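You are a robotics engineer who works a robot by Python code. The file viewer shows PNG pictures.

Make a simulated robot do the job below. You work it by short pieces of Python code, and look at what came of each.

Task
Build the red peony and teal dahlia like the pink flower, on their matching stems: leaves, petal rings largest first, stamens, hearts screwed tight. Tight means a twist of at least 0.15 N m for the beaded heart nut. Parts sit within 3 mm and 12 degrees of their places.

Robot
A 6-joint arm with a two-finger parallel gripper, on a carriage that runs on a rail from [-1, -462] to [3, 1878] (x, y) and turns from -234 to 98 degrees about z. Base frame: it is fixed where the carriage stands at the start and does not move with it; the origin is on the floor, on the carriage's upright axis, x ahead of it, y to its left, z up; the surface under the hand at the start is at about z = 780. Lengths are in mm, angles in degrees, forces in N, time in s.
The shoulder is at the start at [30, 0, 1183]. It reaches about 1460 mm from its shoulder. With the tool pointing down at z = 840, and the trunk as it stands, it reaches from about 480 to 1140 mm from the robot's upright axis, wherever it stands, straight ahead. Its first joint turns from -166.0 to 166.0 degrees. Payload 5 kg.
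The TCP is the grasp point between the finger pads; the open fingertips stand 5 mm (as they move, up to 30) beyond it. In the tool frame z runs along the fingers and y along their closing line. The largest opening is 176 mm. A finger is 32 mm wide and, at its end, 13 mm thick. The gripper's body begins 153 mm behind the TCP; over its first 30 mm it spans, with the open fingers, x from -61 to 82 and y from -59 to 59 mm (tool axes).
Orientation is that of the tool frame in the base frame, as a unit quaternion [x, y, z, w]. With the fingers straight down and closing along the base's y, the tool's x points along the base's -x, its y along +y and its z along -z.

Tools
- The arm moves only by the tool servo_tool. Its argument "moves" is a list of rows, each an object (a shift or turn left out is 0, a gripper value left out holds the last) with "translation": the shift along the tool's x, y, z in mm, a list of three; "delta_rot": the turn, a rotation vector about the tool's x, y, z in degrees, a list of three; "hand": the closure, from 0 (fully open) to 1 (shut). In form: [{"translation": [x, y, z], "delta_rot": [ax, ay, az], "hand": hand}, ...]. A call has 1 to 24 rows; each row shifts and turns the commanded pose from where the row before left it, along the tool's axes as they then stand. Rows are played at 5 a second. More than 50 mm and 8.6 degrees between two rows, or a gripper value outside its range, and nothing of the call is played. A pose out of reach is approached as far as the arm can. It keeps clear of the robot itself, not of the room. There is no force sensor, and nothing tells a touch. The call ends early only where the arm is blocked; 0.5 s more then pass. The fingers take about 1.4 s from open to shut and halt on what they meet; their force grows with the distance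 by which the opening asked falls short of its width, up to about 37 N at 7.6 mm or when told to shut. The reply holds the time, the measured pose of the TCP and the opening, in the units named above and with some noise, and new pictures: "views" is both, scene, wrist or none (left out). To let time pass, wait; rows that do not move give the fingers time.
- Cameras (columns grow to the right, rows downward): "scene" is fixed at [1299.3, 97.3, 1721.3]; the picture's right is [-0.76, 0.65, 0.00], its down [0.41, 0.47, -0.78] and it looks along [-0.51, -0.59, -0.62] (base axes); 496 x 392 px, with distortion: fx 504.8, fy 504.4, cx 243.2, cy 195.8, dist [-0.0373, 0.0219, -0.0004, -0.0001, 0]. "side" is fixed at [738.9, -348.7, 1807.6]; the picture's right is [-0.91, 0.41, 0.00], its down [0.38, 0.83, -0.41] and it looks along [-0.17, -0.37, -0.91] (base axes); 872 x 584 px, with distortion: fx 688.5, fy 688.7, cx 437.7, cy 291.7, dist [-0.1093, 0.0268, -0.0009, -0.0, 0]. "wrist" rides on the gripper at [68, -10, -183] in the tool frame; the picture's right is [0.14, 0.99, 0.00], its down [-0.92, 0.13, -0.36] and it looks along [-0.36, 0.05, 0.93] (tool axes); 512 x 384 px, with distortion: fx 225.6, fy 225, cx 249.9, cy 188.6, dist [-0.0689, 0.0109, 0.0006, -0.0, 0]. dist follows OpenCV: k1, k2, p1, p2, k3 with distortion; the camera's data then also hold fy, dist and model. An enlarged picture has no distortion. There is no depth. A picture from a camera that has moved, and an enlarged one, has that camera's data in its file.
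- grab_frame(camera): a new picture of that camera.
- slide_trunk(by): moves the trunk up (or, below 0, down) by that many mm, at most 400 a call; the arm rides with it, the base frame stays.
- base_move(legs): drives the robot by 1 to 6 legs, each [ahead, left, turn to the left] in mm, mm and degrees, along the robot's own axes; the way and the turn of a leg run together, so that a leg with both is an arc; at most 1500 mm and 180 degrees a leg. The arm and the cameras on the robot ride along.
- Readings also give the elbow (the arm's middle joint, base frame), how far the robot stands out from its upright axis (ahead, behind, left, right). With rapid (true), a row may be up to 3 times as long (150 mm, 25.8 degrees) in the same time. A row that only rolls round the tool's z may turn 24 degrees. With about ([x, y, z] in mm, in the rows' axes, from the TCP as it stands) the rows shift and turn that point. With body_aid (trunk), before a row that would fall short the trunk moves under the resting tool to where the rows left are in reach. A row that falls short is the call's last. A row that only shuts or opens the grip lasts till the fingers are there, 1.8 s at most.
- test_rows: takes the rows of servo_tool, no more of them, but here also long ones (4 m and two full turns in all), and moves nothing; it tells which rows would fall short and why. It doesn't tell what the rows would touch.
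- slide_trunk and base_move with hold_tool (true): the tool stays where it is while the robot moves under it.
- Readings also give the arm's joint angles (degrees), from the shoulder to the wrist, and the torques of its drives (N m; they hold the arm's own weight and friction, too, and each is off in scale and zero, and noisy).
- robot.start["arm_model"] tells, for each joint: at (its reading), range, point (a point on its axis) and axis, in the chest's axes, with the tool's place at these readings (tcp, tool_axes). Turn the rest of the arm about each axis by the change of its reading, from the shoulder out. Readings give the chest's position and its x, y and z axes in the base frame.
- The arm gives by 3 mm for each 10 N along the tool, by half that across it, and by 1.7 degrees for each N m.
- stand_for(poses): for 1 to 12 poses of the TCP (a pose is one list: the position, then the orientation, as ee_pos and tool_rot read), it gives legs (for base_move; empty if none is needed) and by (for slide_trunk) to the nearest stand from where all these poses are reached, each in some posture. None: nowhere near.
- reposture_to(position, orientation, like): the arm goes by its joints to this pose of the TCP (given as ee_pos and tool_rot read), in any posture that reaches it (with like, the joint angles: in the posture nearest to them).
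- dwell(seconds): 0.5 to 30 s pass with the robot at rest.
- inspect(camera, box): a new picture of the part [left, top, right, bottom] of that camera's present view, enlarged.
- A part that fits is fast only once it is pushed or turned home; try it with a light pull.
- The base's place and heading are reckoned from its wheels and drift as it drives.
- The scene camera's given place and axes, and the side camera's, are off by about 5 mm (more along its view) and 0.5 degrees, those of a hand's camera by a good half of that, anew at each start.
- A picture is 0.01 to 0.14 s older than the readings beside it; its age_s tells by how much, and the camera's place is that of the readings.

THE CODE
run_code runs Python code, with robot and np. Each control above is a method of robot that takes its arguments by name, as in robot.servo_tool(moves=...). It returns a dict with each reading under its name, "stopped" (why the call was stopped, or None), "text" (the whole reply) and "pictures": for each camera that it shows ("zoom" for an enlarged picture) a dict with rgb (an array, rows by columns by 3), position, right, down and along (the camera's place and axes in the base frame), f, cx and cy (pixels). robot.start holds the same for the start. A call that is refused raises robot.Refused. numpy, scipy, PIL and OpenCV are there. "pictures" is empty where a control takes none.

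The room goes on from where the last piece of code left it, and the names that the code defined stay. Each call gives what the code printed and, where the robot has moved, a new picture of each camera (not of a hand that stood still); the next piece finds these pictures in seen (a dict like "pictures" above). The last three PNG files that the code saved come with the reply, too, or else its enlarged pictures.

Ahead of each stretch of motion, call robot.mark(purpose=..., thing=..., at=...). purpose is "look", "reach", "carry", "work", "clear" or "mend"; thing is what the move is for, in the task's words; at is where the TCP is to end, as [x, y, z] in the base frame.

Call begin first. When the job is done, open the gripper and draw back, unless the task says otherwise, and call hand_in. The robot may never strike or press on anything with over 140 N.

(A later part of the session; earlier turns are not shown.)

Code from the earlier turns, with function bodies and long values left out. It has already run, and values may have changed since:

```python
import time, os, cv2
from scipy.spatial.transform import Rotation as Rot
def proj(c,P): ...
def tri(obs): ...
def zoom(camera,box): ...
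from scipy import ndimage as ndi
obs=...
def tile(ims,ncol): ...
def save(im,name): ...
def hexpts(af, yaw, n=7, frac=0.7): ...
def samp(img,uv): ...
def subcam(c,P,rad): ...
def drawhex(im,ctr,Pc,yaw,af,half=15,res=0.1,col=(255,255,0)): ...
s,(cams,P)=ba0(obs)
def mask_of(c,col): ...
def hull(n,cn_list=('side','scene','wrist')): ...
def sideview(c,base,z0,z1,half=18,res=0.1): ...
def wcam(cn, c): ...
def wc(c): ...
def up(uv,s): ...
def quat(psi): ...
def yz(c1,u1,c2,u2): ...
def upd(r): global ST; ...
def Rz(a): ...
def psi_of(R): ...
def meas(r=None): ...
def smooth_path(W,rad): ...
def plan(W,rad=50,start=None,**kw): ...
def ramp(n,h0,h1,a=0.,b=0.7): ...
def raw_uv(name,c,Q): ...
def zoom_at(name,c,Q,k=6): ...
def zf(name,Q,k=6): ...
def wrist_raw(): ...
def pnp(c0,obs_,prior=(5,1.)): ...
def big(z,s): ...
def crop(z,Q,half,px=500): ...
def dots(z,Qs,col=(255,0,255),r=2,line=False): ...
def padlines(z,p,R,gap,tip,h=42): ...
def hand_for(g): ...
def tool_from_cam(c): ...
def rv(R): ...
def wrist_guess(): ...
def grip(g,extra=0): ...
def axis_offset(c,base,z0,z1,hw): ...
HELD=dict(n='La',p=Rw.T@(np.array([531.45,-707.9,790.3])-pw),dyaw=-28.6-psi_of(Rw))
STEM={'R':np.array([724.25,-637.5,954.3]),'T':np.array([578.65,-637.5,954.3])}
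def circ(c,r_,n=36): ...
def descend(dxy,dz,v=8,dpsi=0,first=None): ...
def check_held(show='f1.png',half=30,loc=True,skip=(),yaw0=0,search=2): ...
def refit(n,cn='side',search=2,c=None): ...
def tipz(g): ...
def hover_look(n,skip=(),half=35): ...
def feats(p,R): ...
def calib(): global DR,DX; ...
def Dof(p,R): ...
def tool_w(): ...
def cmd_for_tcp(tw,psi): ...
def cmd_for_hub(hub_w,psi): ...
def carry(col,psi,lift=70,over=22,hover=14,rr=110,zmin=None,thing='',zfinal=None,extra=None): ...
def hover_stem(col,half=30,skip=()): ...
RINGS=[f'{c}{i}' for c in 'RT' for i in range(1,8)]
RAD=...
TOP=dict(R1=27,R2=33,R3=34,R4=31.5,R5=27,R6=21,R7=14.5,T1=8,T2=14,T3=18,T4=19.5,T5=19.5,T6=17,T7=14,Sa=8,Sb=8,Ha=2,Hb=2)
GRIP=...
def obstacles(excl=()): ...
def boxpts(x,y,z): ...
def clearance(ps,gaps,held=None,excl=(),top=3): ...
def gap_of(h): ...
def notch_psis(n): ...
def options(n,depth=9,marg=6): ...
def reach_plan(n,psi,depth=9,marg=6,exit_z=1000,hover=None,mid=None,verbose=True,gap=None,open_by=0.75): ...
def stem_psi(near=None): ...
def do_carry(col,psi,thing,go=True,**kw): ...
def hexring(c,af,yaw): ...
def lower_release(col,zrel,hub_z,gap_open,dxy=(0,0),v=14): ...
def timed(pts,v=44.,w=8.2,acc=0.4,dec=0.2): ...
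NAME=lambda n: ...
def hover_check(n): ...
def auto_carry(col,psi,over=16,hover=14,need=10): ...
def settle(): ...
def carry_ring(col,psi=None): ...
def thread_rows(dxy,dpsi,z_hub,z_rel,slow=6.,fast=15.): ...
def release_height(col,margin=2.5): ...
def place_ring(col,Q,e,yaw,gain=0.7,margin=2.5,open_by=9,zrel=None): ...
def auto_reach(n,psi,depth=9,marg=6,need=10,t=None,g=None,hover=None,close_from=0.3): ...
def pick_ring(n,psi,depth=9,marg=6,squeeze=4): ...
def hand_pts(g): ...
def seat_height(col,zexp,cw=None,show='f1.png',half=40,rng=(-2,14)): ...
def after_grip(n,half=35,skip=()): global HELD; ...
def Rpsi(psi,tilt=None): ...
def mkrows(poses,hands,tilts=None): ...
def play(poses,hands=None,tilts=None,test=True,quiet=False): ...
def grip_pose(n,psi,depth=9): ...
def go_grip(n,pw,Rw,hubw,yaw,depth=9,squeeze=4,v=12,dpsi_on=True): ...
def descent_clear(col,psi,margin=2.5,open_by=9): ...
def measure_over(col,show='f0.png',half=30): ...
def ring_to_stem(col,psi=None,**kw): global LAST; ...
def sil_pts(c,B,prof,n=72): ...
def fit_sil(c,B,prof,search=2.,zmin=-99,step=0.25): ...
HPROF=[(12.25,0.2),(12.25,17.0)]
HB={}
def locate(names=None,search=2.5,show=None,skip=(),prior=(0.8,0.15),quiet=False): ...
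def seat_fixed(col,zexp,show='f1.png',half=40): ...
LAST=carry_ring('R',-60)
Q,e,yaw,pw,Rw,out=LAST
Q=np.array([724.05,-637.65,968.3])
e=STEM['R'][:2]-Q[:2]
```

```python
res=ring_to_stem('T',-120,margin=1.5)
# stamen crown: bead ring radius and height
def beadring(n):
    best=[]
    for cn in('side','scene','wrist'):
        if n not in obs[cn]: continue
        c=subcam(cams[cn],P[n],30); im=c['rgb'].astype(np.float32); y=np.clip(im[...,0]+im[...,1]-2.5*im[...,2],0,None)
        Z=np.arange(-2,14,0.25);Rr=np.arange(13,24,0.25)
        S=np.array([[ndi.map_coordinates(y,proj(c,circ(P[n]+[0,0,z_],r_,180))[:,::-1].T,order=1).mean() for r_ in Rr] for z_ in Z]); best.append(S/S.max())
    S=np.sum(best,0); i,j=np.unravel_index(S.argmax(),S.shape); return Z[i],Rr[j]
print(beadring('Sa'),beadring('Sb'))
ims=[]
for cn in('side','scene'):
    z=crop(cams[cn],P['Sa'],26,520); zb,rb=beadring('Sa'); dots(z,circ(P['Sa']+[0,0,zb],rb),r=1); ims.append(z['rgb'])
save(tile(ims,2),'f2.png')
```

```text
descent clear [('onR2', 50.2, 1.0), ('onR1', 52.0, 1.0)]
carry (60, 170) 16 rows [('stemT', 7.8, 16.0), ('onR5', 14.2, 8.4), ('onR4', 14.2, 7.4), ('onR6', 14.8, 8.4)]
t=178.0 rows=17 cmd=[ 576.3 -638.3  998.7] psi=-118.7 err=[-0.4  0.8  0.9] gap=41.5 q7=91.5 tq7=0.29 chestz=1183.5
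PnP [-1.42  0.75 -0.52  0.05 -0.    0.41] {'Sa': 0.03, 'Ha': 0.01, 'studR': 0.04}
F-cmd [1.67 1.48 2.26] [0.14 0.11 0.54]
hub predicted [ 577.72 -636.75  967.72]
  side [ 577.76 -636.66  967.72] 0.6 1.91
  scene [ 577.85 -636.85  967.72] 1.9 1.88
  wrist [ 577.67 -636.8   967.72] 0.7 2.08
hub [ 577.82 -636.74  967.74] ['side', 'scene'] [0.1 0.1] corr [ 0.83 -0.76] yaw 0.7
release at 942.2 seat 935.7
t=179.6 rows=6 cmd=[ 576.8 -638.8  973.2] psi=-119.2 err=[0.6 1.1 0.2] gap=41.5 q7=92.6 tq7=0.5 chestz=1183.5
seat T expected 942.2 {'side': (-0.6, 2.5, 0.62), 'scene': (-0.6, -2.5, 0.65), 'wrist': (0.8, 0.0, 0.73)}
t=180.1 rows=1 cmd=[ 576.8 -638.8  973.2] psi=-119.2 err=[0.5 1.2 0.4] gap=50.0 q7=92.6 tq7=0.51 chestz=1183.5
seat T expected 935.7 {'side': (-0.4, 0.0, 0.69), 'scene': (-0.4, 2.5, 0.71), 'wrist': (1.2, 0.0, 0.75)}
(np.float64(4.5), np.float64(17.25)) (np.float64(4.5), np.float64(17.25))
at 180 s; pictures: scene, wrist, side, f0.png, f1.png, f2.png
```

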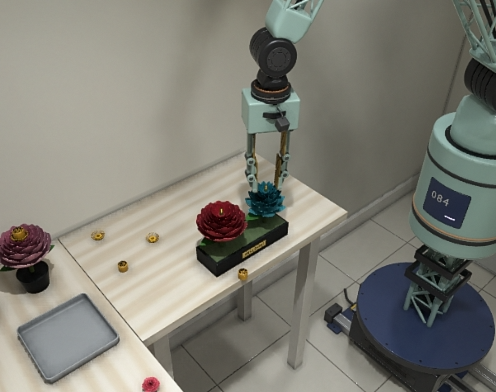

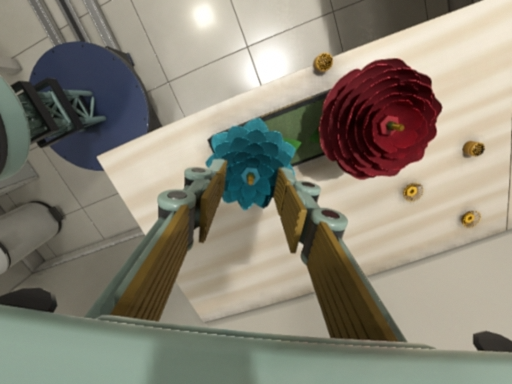

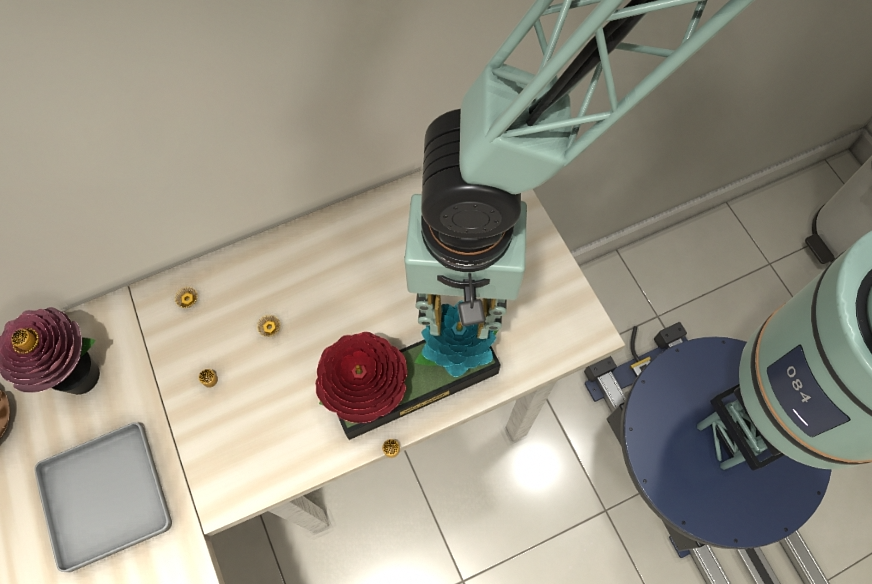

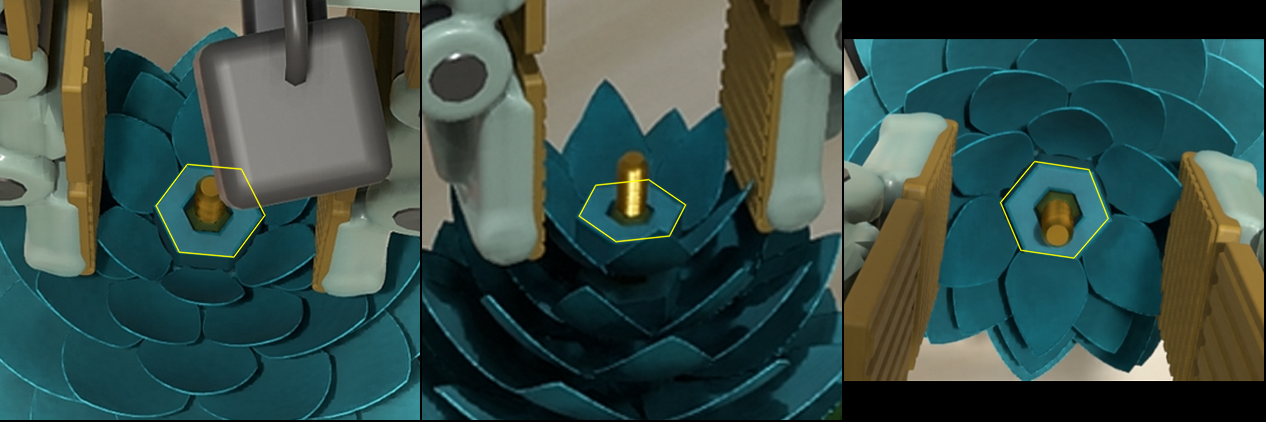

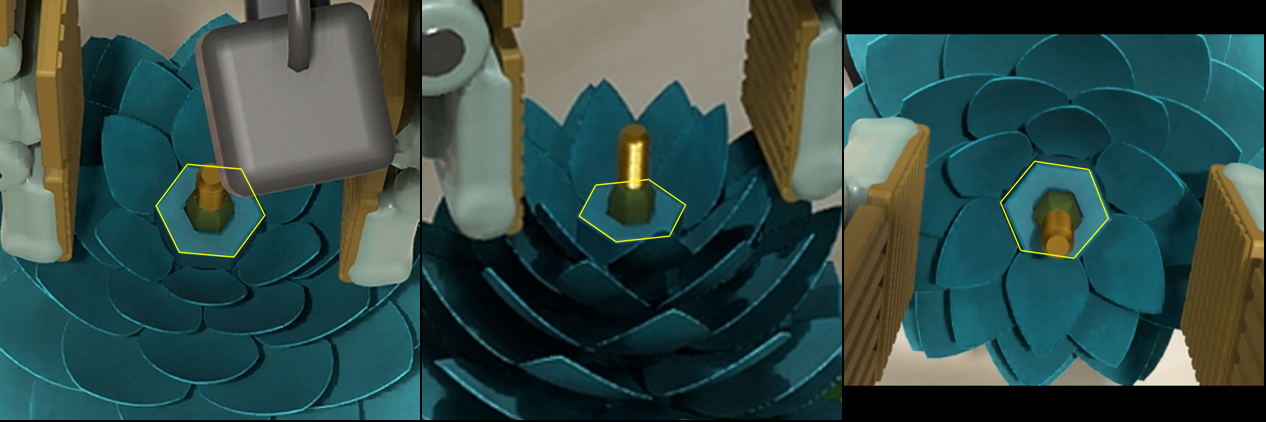

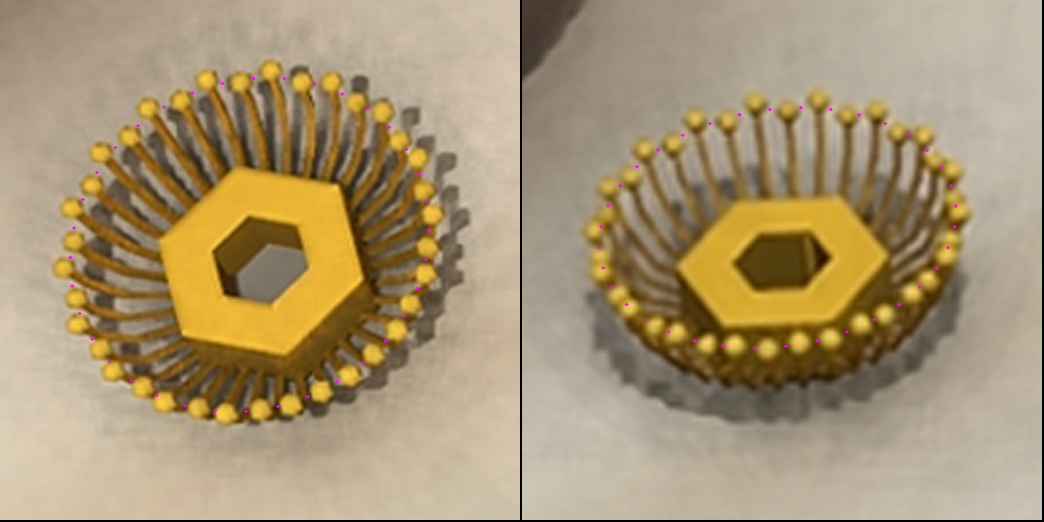

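```python
for n in('Sa','Sb'): GRIP[n]=(18.5,4.5); RAD[n]=19; TOP[n]=6.5
NAME=lambda n:(('red' if n[0]=='R' else 'teal')+f' petal ring {n[1]} (by size)') if n in RINGS else 'stamens' if n[0]=='S' else 'heart nut'
cw,pw,Rw=pick_ring('Sa',-95.5,depth=4.3,marg=6,squeeze=3.5)
print(HELD)
```

```text
reach (np.float64(995.2170959152469), 70, 50) 13 rows [('onT7', 1.1, 0.2), ('onT6', 1.9, 0.0), ('onT5', 7.4, 0.0), ('Sa', 8.1, 13.0), ('stemT', 12.3, 1.6)]
t=183.1 rows=13 cmd=[ 822.2 -815.9  828.6] psi=-95.7 err=[ 0.5  2.4 -0.1] gap=50.0 q7=65.4 tq7=0.48 chestz=1183.5
PnP [-0.21  0.25 -0.14  0.04  0.04  0.01] {'Hb': 0.01}
F-cmd [2.39 2.81 3.3 ]
refit Sa wrist: d=[ 0.08 -0.39] dyaw=-0.4 score=2.04
dw [  0.46  -0.79 -12.1 ] dpsi -0.11
t=184.5 rows=4 cmd=[ 822.6 -816.7  816.5] psi=-95.8 err=[0.8 2.3 1.3] gap=36.2 q7=65.4 tq7=0.41 chestz=1183.5
PnP [ 0.05  0.36 -0.02  0.05 -0.01  0.03] {'Hb': 0.01}
F-cmd [2.81 2.97 3.42] [0.14 0.11 0.15]
refit Sa wrist: d=[ 0.47 -0.07] dyaw=-0.2 score=1.96
refit Sa side: d=[0.36 0.03] dyaw=-0.8 score=1.97
refit Sa scene: d=[0.41 0.17] dyaw=-1.2 score=2.04
HELD [ 0.13 -0.06 29.59] 90.0
{'n': 'Sa', 'p': array([ 0.12662581, -0.05778671, 29.59393912]), 'dyaw': np.float64(90.00529502528642), 'ok': True}
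at 185 s; pictures: scene, wrist, side, f2.png
```

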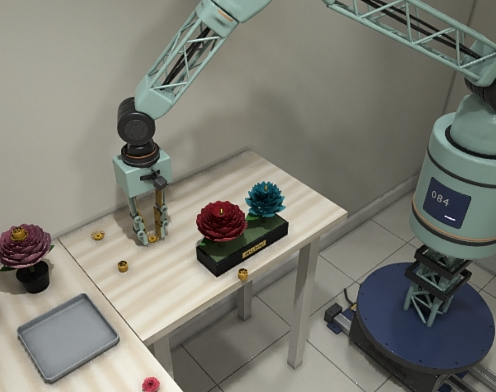

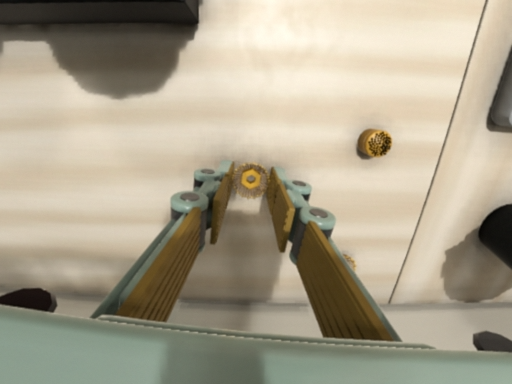

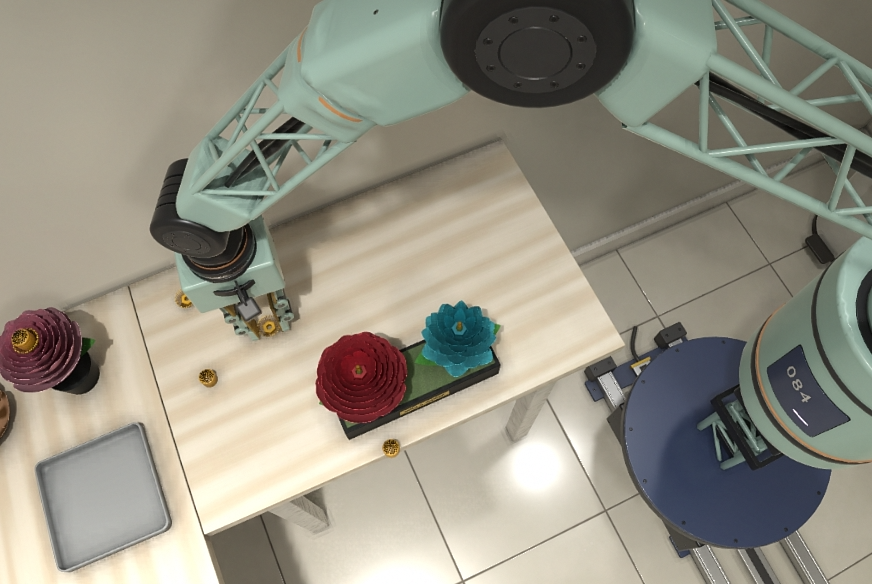

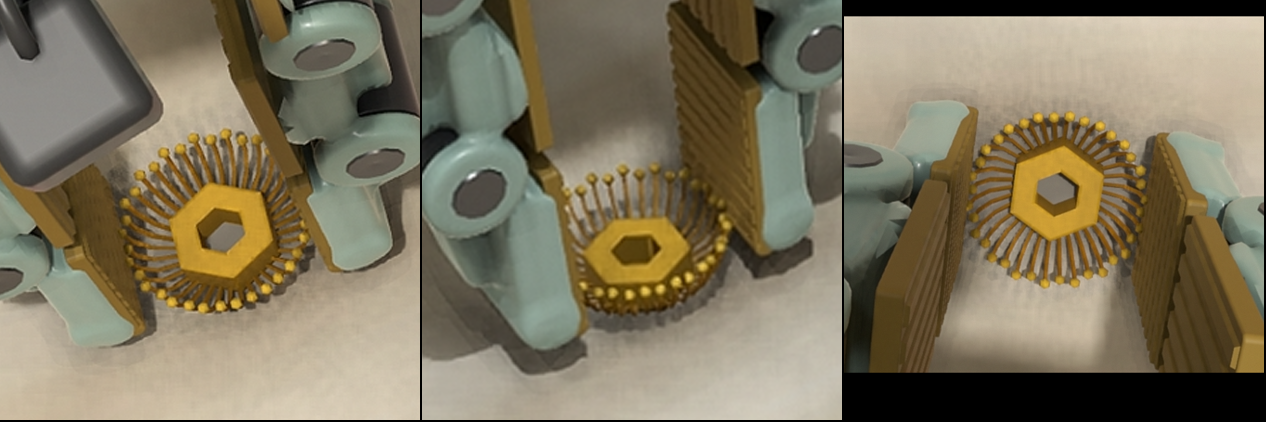

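```python
LAST=carry_ring('T',-90); Q,e,yaw,pw,Rw,out=LAST
print(release_height('T',1.0), out['sure'])
def hub_tilt(out,Q):
    # fit the bead ring's centre in the wrist picture, relative to the hub, as a tilt check
    z=out['wrist'][3]; im=z['rgb'].astype(np.float32); y=np.clip(im[...,0]+im[...,1]-2.5*im[...,2],0,None); Pc=out['wrist'][0]; best=(0,)
    for a in np.arange(-10,10.1,1):
        for b in np.arange(-10,10.1,1):
            Rt=Rot.from_rotvec(np.radians([a,b,0])).as_matrix(); s=ndi.map_coordinates(y,proj(z,Pc+circ([0,0,4.5],17.25,180)@Rt.T)[:,::-1].T,order=1).mean()
            if s>best[0]: best=(s,a,b)
    return best
print(hub_tilt(out,Q))
```

```text
carry (60, 70) 13 rows [('stemT', 7.8, 13.0), ('onT7', 10.3, 13.0), ('onT6', 15.3, 13.0), ('onR3', 15.5, 6.8)]
t=187.5 rows=14 cmd=[ 576.2 -638.4  995. ] psi=-90.2 err=[-0.1  1.   0.8] gap=36.2 q7=63.3 tq7=0.45 chestz=1183.5
PnP [-0.61  0.   -0.59 -0.02  0.04  0.17] {'Sb': 0.07, 'Ha': 0.04, 'Hb': 0.1, 'studR': 0.03}
F-cmd [2.02 0.66 2.27] [0.07 0.16 0.3 ]
hub predicted [ 578.09 -637.54  967.73]
  side [ 578.04 -637.54  967.73] 0.1 2.24
  scene [ 577.85 -637.78  967.73] -0.6 1.5
  wrist [ 578.14 -637.57  967.73] -0.8 2.32
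hub [ 578.12 -637.42  968.13] ['side', 'wrist'] [0.02 0.02] corr [ 0.53 -0.08] yaw -0.4
950.3614965966078 True
(np.float32(104.72145), np.float64(-2.0), np.float64(2.0))
at 188 s; pictures: scene, wrist, side, f0.png
```

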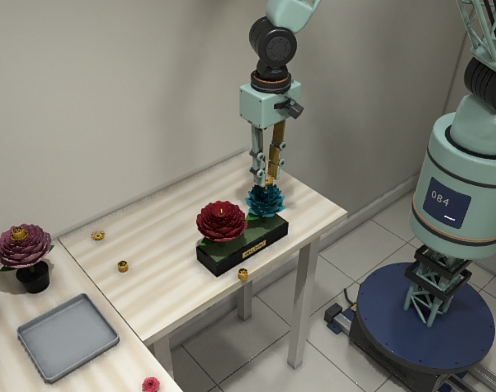

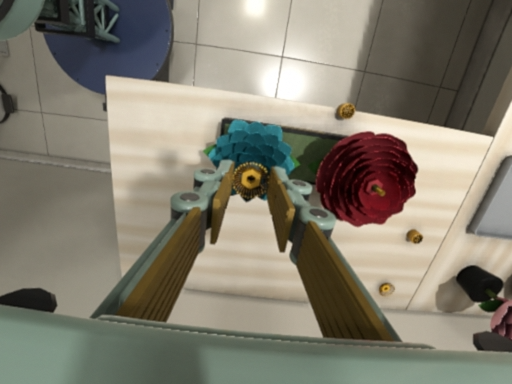

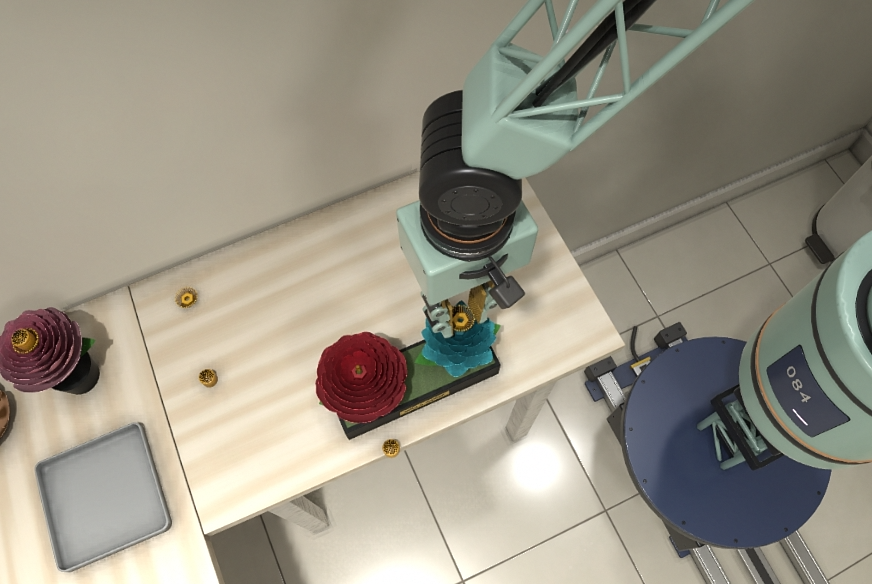

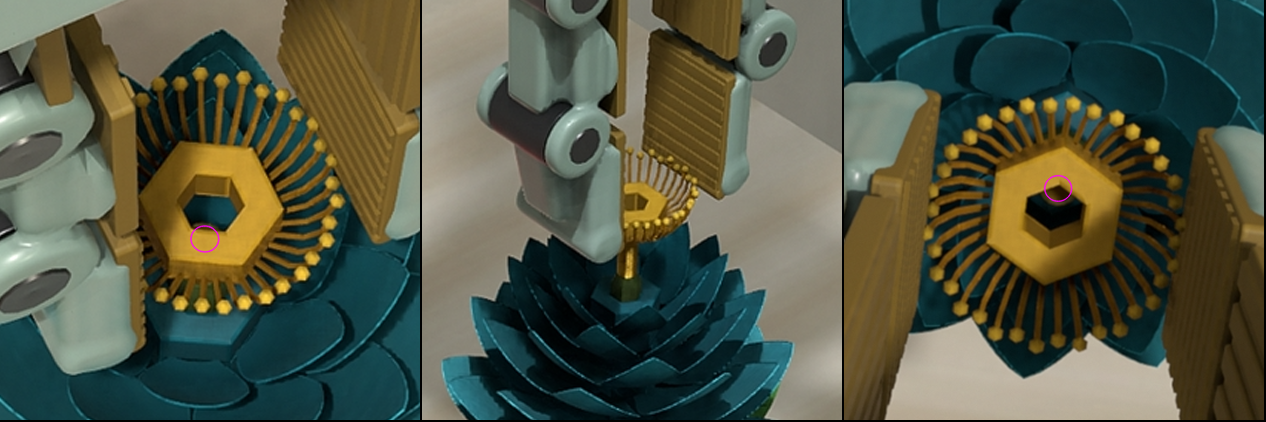

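```python
Q=np.array([578.05,-637.55,967.8]); e=STEM['T'][:2]-Q[:2]
res=place_ring('T',Q,e,-0.3,gain=0.8,zrel=950.3,open_by=8)
```

```text
release at 950.3 seat 943.7
t=188.6 rows=3 cmd=[ 576.7 -638.3  977.5] psi=-89.9 err=[0.6 0.6 1.2] gap=36.2 q7=63.4 tq7=0.39 chestz=1183.5
seat T expected 950.3 {'side': (-0.4, 0.0, 1.1), 'scene': (11.4, 5.0, 0.58), 'wrist': (0.8, 5.0, 0.81)}
t=189.1 rows=1 cmd=[ 576.7 -638.3  977.5] psi=-89.9 err=[0.8 0.4 1.1] gap=44.1 q7=63.6 tq7=0.31 chestz=1183.5
seat T expected 943.7 {'side': (-0.6, -2.5, 0.93), 'scene': (-0.4, -2.5, 0.68), 'wrist': (-0.4, -5.0, 0.9)}
at 189 s; pictures: scene, wrist, side, f0.png, f1.png
```

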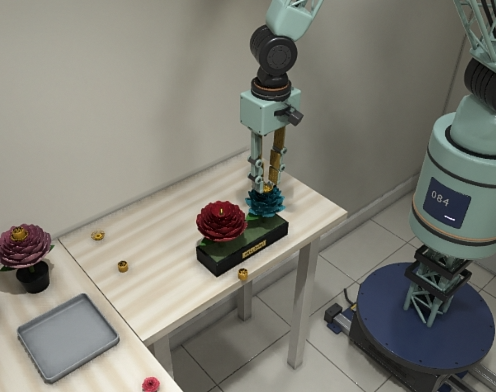

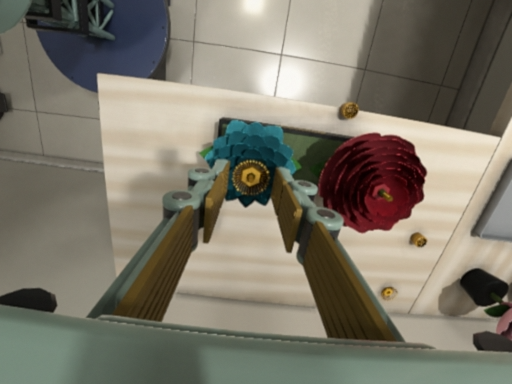

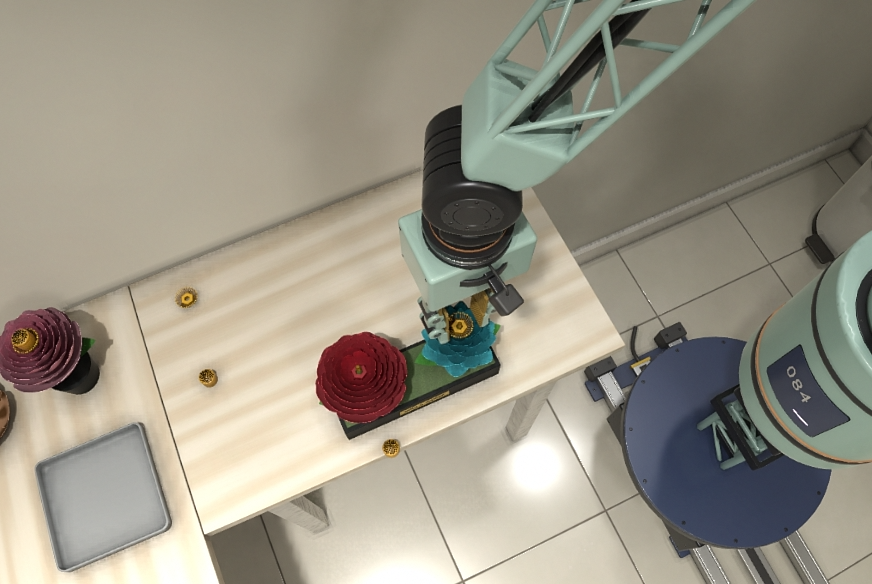

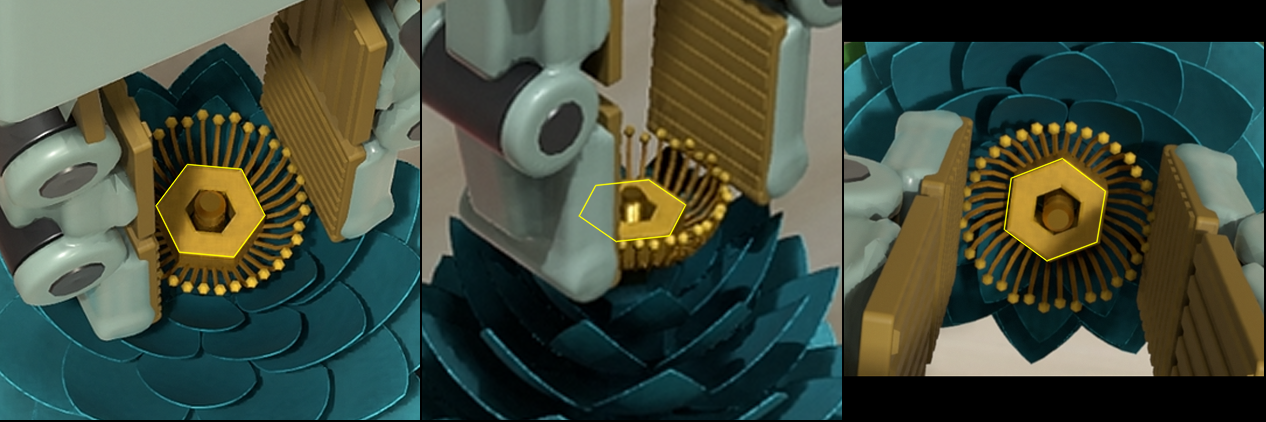

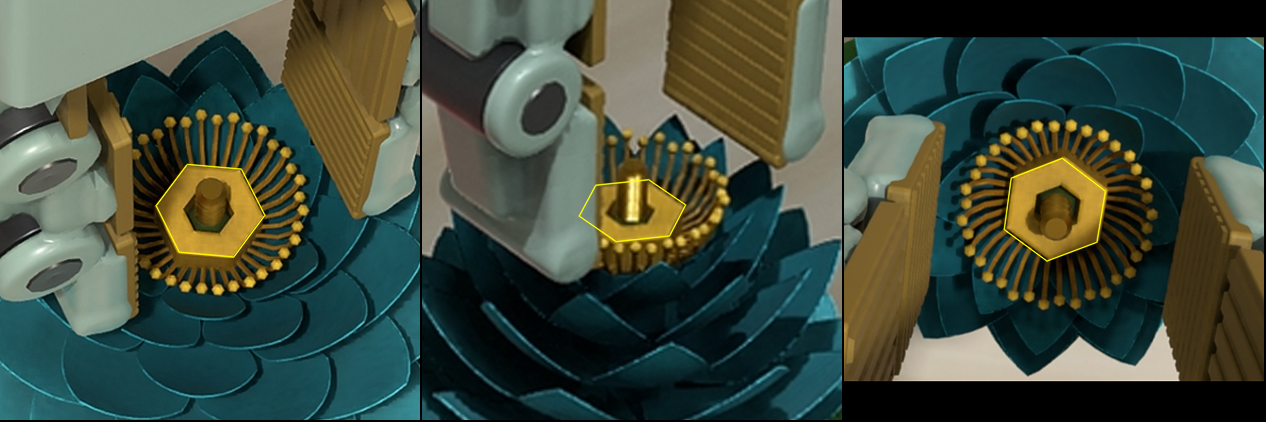

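```python
TILT=-2.5
cw,pw,Rw=pick_ring('Sb',-104.3,depth=4.0,marg=6,squeeze=3.5)
assert HELD['ok']
LAST=carry_ring('R',-90); Q,e,yaw,pw,Rw,out=LAST
print(release_height('R',1.0), out['sure'],hub_tilt(out,Q))
```

```text
reach (np.float64(999.5483967307731), 70, 50) 16 rows [('onT7', 0.8, 0.0), ('onSa', 2.7, 0.0), ('onT6', 5.4, 0.0), ('Sb', 8.1, 16.0), ('onT5', 10.9, 0.0)]
t=192.8 rows=16 cmd=[ 930.2 -918.4  828.3] psi=-104.5 err=[0.6 1.7 0.1] gap=49.0 q7=74.9 tq7=0.35 chestz=1183.5
no landmarks
F-cmd [2.88 3.22 3.75]
refit Sb wrist: d=[ 0.17 -0.64] dyaw=0.7 score=1.87
dw [  0.23  -0.67 -11.98] dpsi 0.43
t=194.2 rows=4 cmd=[ 930.5 -919.1  816.3] psi=-104.1 err=[1.8 1.4 0.2] gap=36.3 q7=74.4 tq7=0.56 chestz=1183.5
no landmarks
F-cmd [2.89 3.24 3.77] [0.09 0.11 0.13]
refit Sb wrist: d=[ 0.1  -0.78] dyaw=0.1 score=1.79
refit Sb side: d=[ 0.2  -0.16] dyaw=0.0 score=1.82
refit Sb scene: d=[ 0.15 -0.24] dyaw=0.6 score=2.11
HELD [ 0.03 -0.03 29.79] 89.7
carry (60, 70) 14 rows [('stemR', 7.2, 14.0), ('onR7', 9.4, 14.0), ('onR6', 10.9, 14.0), ('onR5', 12.9, 14.0)]
t=197.4 rows=15 cmd=[ 722.4 -637.5  995.1] psi=-89.9 err=[-0.3  1.4  0.7] gap=36.3 q7=72.2 tq7=0.37 chestz=1183.5
PnP [ 0.2   0.61  0.11 -0.1  -0.19 -0.15] {'Ha': 0.16, 'Hb': 0.07, 'studT': 0.11}
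F-cmd [2.49 1.51 3.21] [-0.02 -0.08 -0.02]
hub predicted [ 724.94 -637.29  968.59]
  side [ 724.34 -637.58  968.59] 1.0 1.87
  scene [ 724.35 -637.66  968.59] 2.5 1.79
  wrist [ 724.93 -637.31  968.59] -0.0 2.54
hub [ 724.36 -637.6   968.62] ['side', 'scene'] [0.03 0.03] corr [-0.11  0.1 ] yaw 0.5
950.6707336904067 True (np.float32(153.87723), np.float64(-1.0), np.float64(1.0))
at 197 s; pictures: scene, wrist, side, f2.png, f0.png
```

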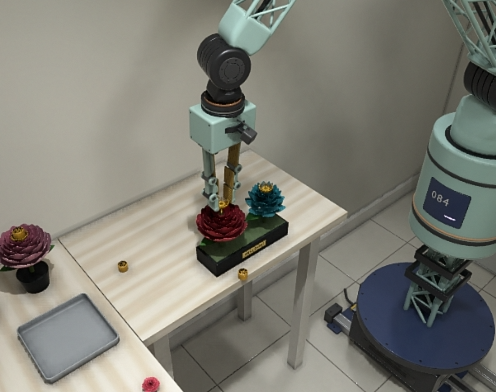

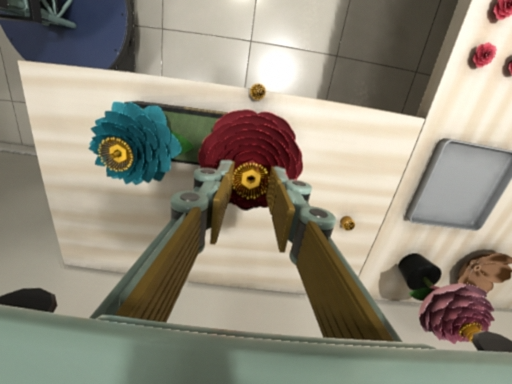

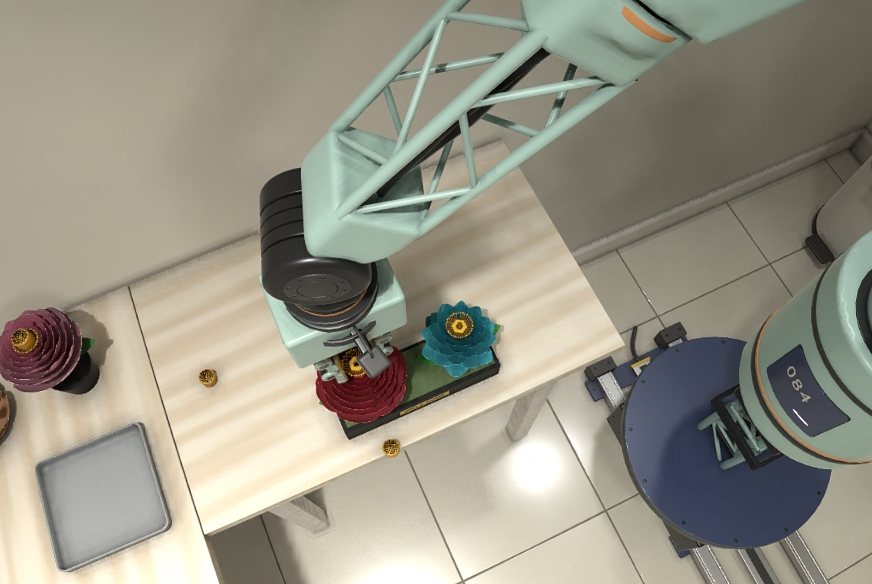

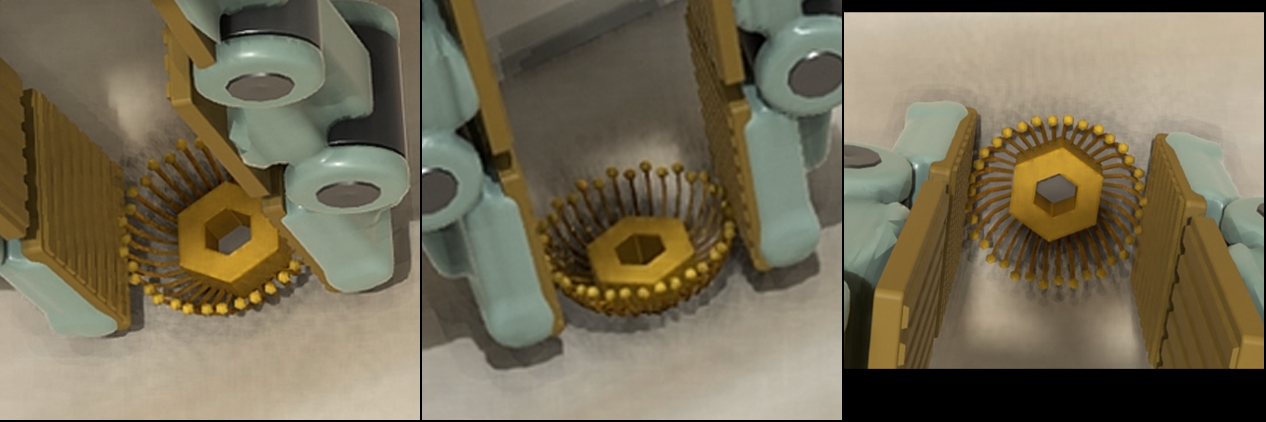

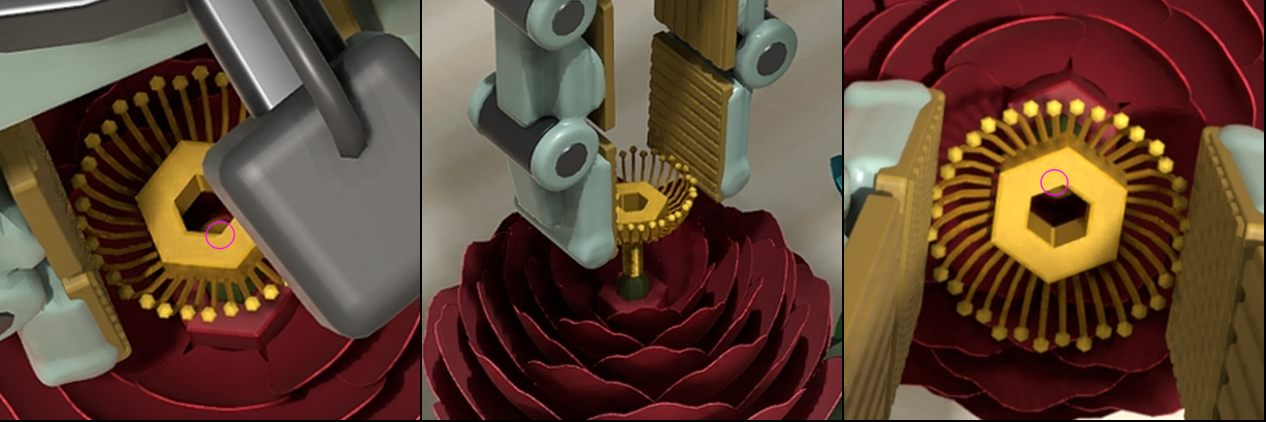

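```python
res=place_ring('R',Q,e,0.3,gain=0.8,zrel=951.0,open_by=8)
```

```text
release at 951.0 seat 943.7
t=198.4 rows=3 cmd=[ 722.3 -637.4  977.5] psi=-90.1 err=[-0.7  0.6  0.2] gap=36.3 q7=72.3 tq7=0.46 chestz=1183.5
seat R expected 951.0 {'side': (-0.6, 0.0, 0.86), 'scene': (-0.6, -2.5, 0.76), 'wrist': (-0.4, 0.0, 1.21)}
t=198.9 rows=1 cmd=[ 722.3 -637.4  977.5] psi=-90.1 err=[-0.8  0.7  0.2] gap=44.3 q7=72.3 tq7=0.38 chestz=1183.5
seat R expected 943.7 {'side': (0.0, -2.5, 0.65), 'scene': (-0.2, -2.5, 0.79), 'wrist': (1.2, 0.0, 0.79)}
at 199 s; pictures: scene, wrist, side, f0.png, f1.png
```

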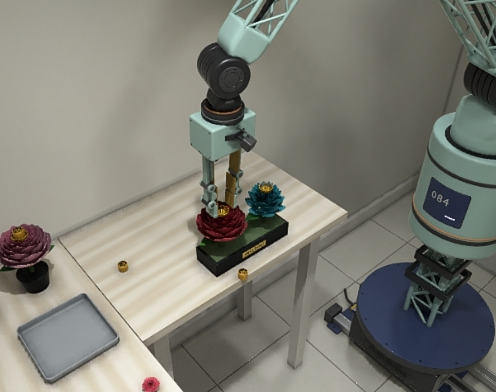

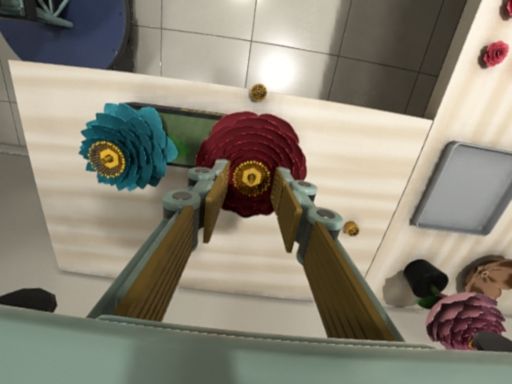

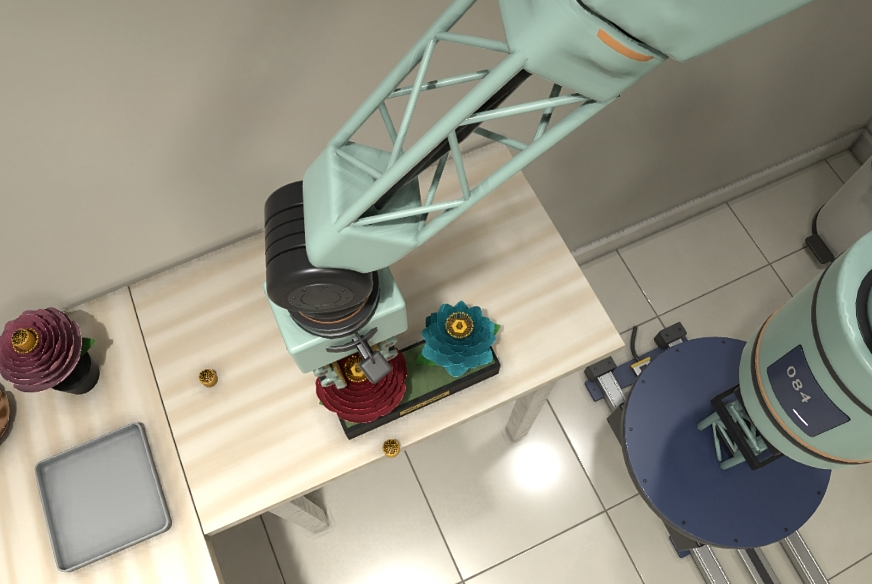

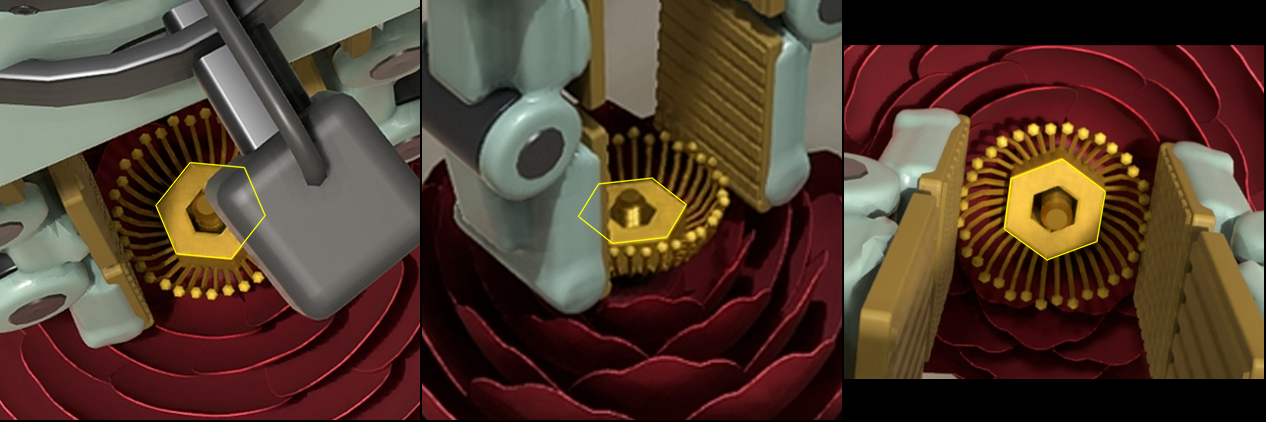

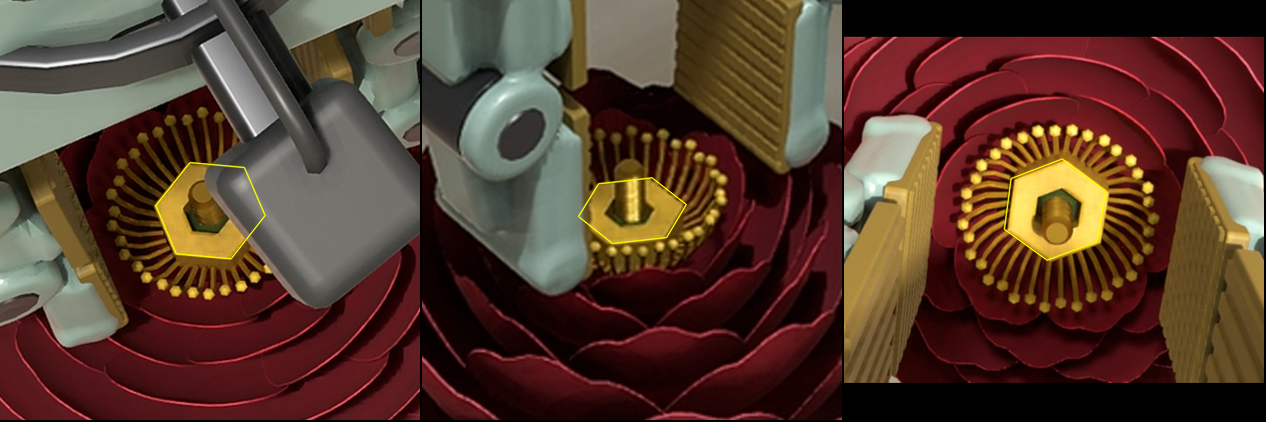

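```python
zs=wcam('side',zoom('side',[0,305,100,372])); zc=wcam('scene',zoom('scene',[0,208,70,263]))
def beadfit(zl,C0):
    best=(0,)
    ys=[]
    for z in zl:
        im=z['rgb'].astype(np.float32); ys.append(ndi.gaussian_filter(np.clip(np.minimum(im[...,0],im[...,1]*1.3)-2*im[...,2],0,None),1.5))
    def f(x): return -sum(ndi.map_coordinates(y,proj(z,circ(C0+x,17.25,120))[:,::-1].T,order=1).mean() for z,y in zip(zl,ys))
    return f
u1=np.array([24.5,340.0]); 
A,res=tri([(zs,(np.array([24,339.5])-[0,305])*8.7),(zc,(np.array([19,231])-[0,208])*7.05)]); print(A,res)
save(tile([crop(zs,A,30,600)['rgb'],crop(zc,A,30,600)['rgb']],2),'f1.png'); cs,cc=crop(zs,A,30,600),crop(zc,A,30,600)
for n in('Ha','Hb'):
    print(n,[ (fit_sil(zf(cn,HB[n]),HB[n],HPROF)[0]-HB[n]).round(2) for cn in('side','scene')])
for row in ([dict(translation=[0,0,0.2],delta_rot=[0,0,24])],[dict(translation=[0.1,0,0.2],delta_rot=[0,0,24])]):
    print(robot.test_rows(moves=row)['text'])
```

```text
[1128.30819815 -858.38994239  960.36771864] [np.float64(1.179868163682632), np.float64(1.179868163682371)]
Ha [array([0.07, 0.07, 0.  ]), array([-0.14, -0.28,  0.  ])]
Hb [array([0.09, 0.06, 0.  ]), array([0.03, 0.09, 0.  ])]
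every row is in reach
every row is in reach
at 199 s; pictures: scene, wrist, side, f1.png
```

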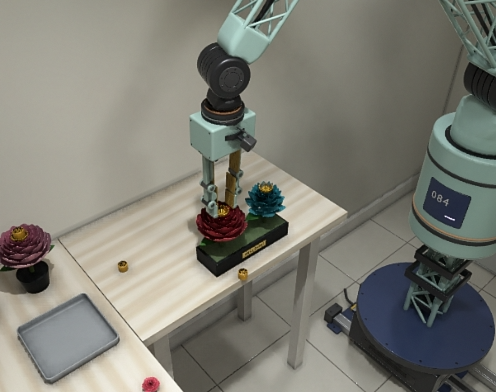

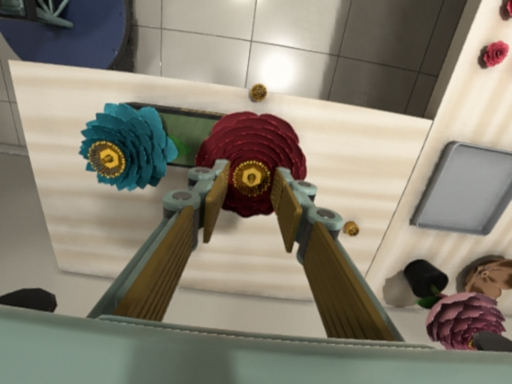

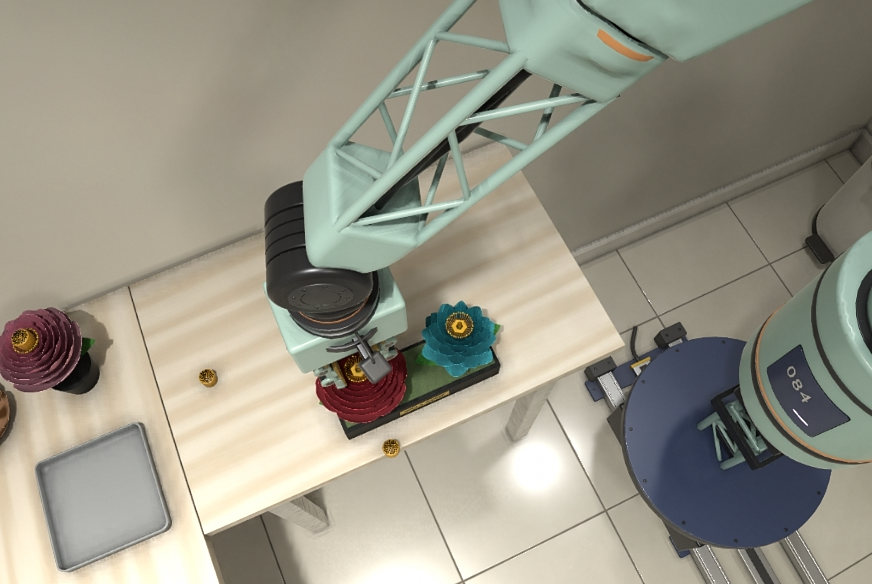

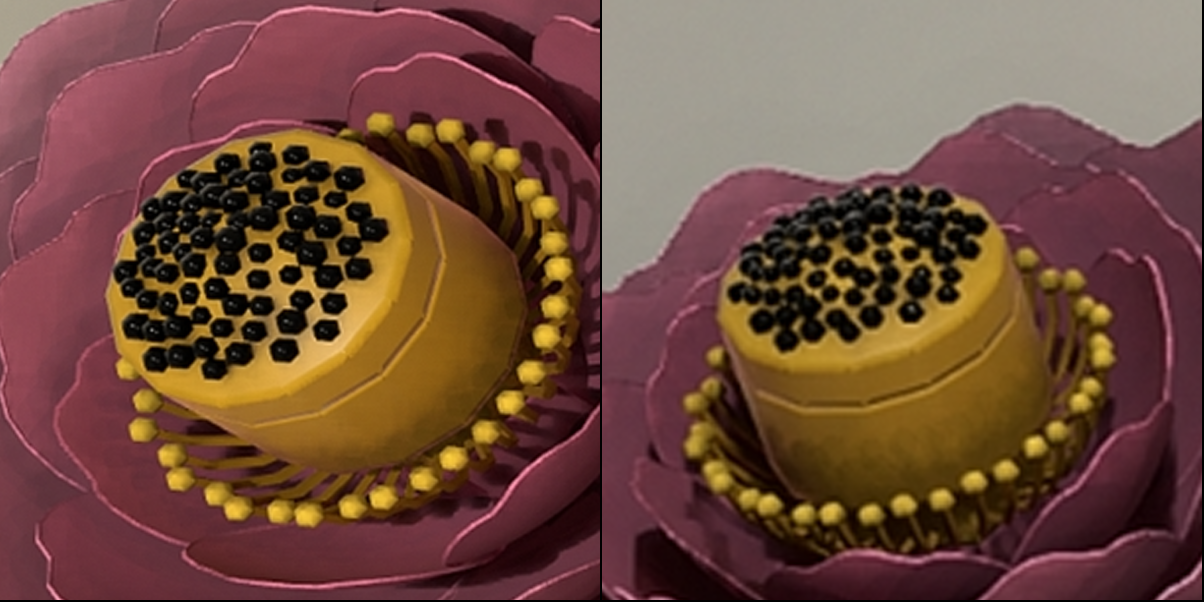

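```python
TILT=0.0
HT=9.0   # fingertips this far above the heart's bottom
def heart_tcp(B): return B+[0,0,HT+tipz(24.5)]
t=cmd_for_tcp(heart_tcp(HB['Hb']),30.)
ps,hs,t=auto_reach('Hb',30.,t=t,g=37,hover=19)
robot.mark(purpose='reach',thing='heart nut for the red peony',at=[float(x) for x in t[:3]])
play(ps,hs)
def see_heart(B,cw=None,show='f1.png',half=26,search=2.):
    cw=cw or wrist_guess(); out={};ims=[]
    for cn in('side','scene','wrist'):
        z=zf(cn,B+[0,0,9]) if cn!='wrist' else zoom_at('wrist',cw,B+[0,0,12])
        Bf,sc=fit_sil(z,B,HPROF,search=search); out[cn]=(Bf,sc,z); print(' ',cn,Bf.round(2),round(sc,2))
        c=crop(z,B+[0,0,9],half,520); im=np.ascontiguousarray(c['rgb'])
        for u in sil_pts(c,Bf,HPROF)[0]: cv2.circle(im,tuple(np.round(u*16).astype(int)),20,(255,0,255),-1,cv2.LINE_AA,4)
        ims.append(im)
    if show: save(tile(ims,3),show)
    return out
out=see_heart(HB['Hb']); pw,Rw=tool_w(); print(Rw.T@(out['wrist'][0]-pw))
```

```text
reach (np.float64(999.5163288519059), 70, 50) 20 rows [('onR7', 0.7, 0.0), ('onR6', 2.2, 0.0), ('onSb', 3.3, 0.0), ('onR5', 4.2, 0.0), ('onR4', 7.7, 0.0)]
t=203.2 rows=20 cmd=[ 937.8 -774.2  835.7] psi=30.0 err=[-0.9  1.6 -0.1] gap=37.2 q7=-54.2 tq7=0.5 chestz=1183.5
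  side [ 940.67 -774.21  782.3 ] 0.43
  scene [ 940.12 -771.82  782.3 ] 0.71
  wrist [ 940.55 -772.44  782.3 ] 0.81
[-0.14995406 -0.99455972 56.88461351]
at 203 s; pictures: scene, wrist, side, f1.png
```

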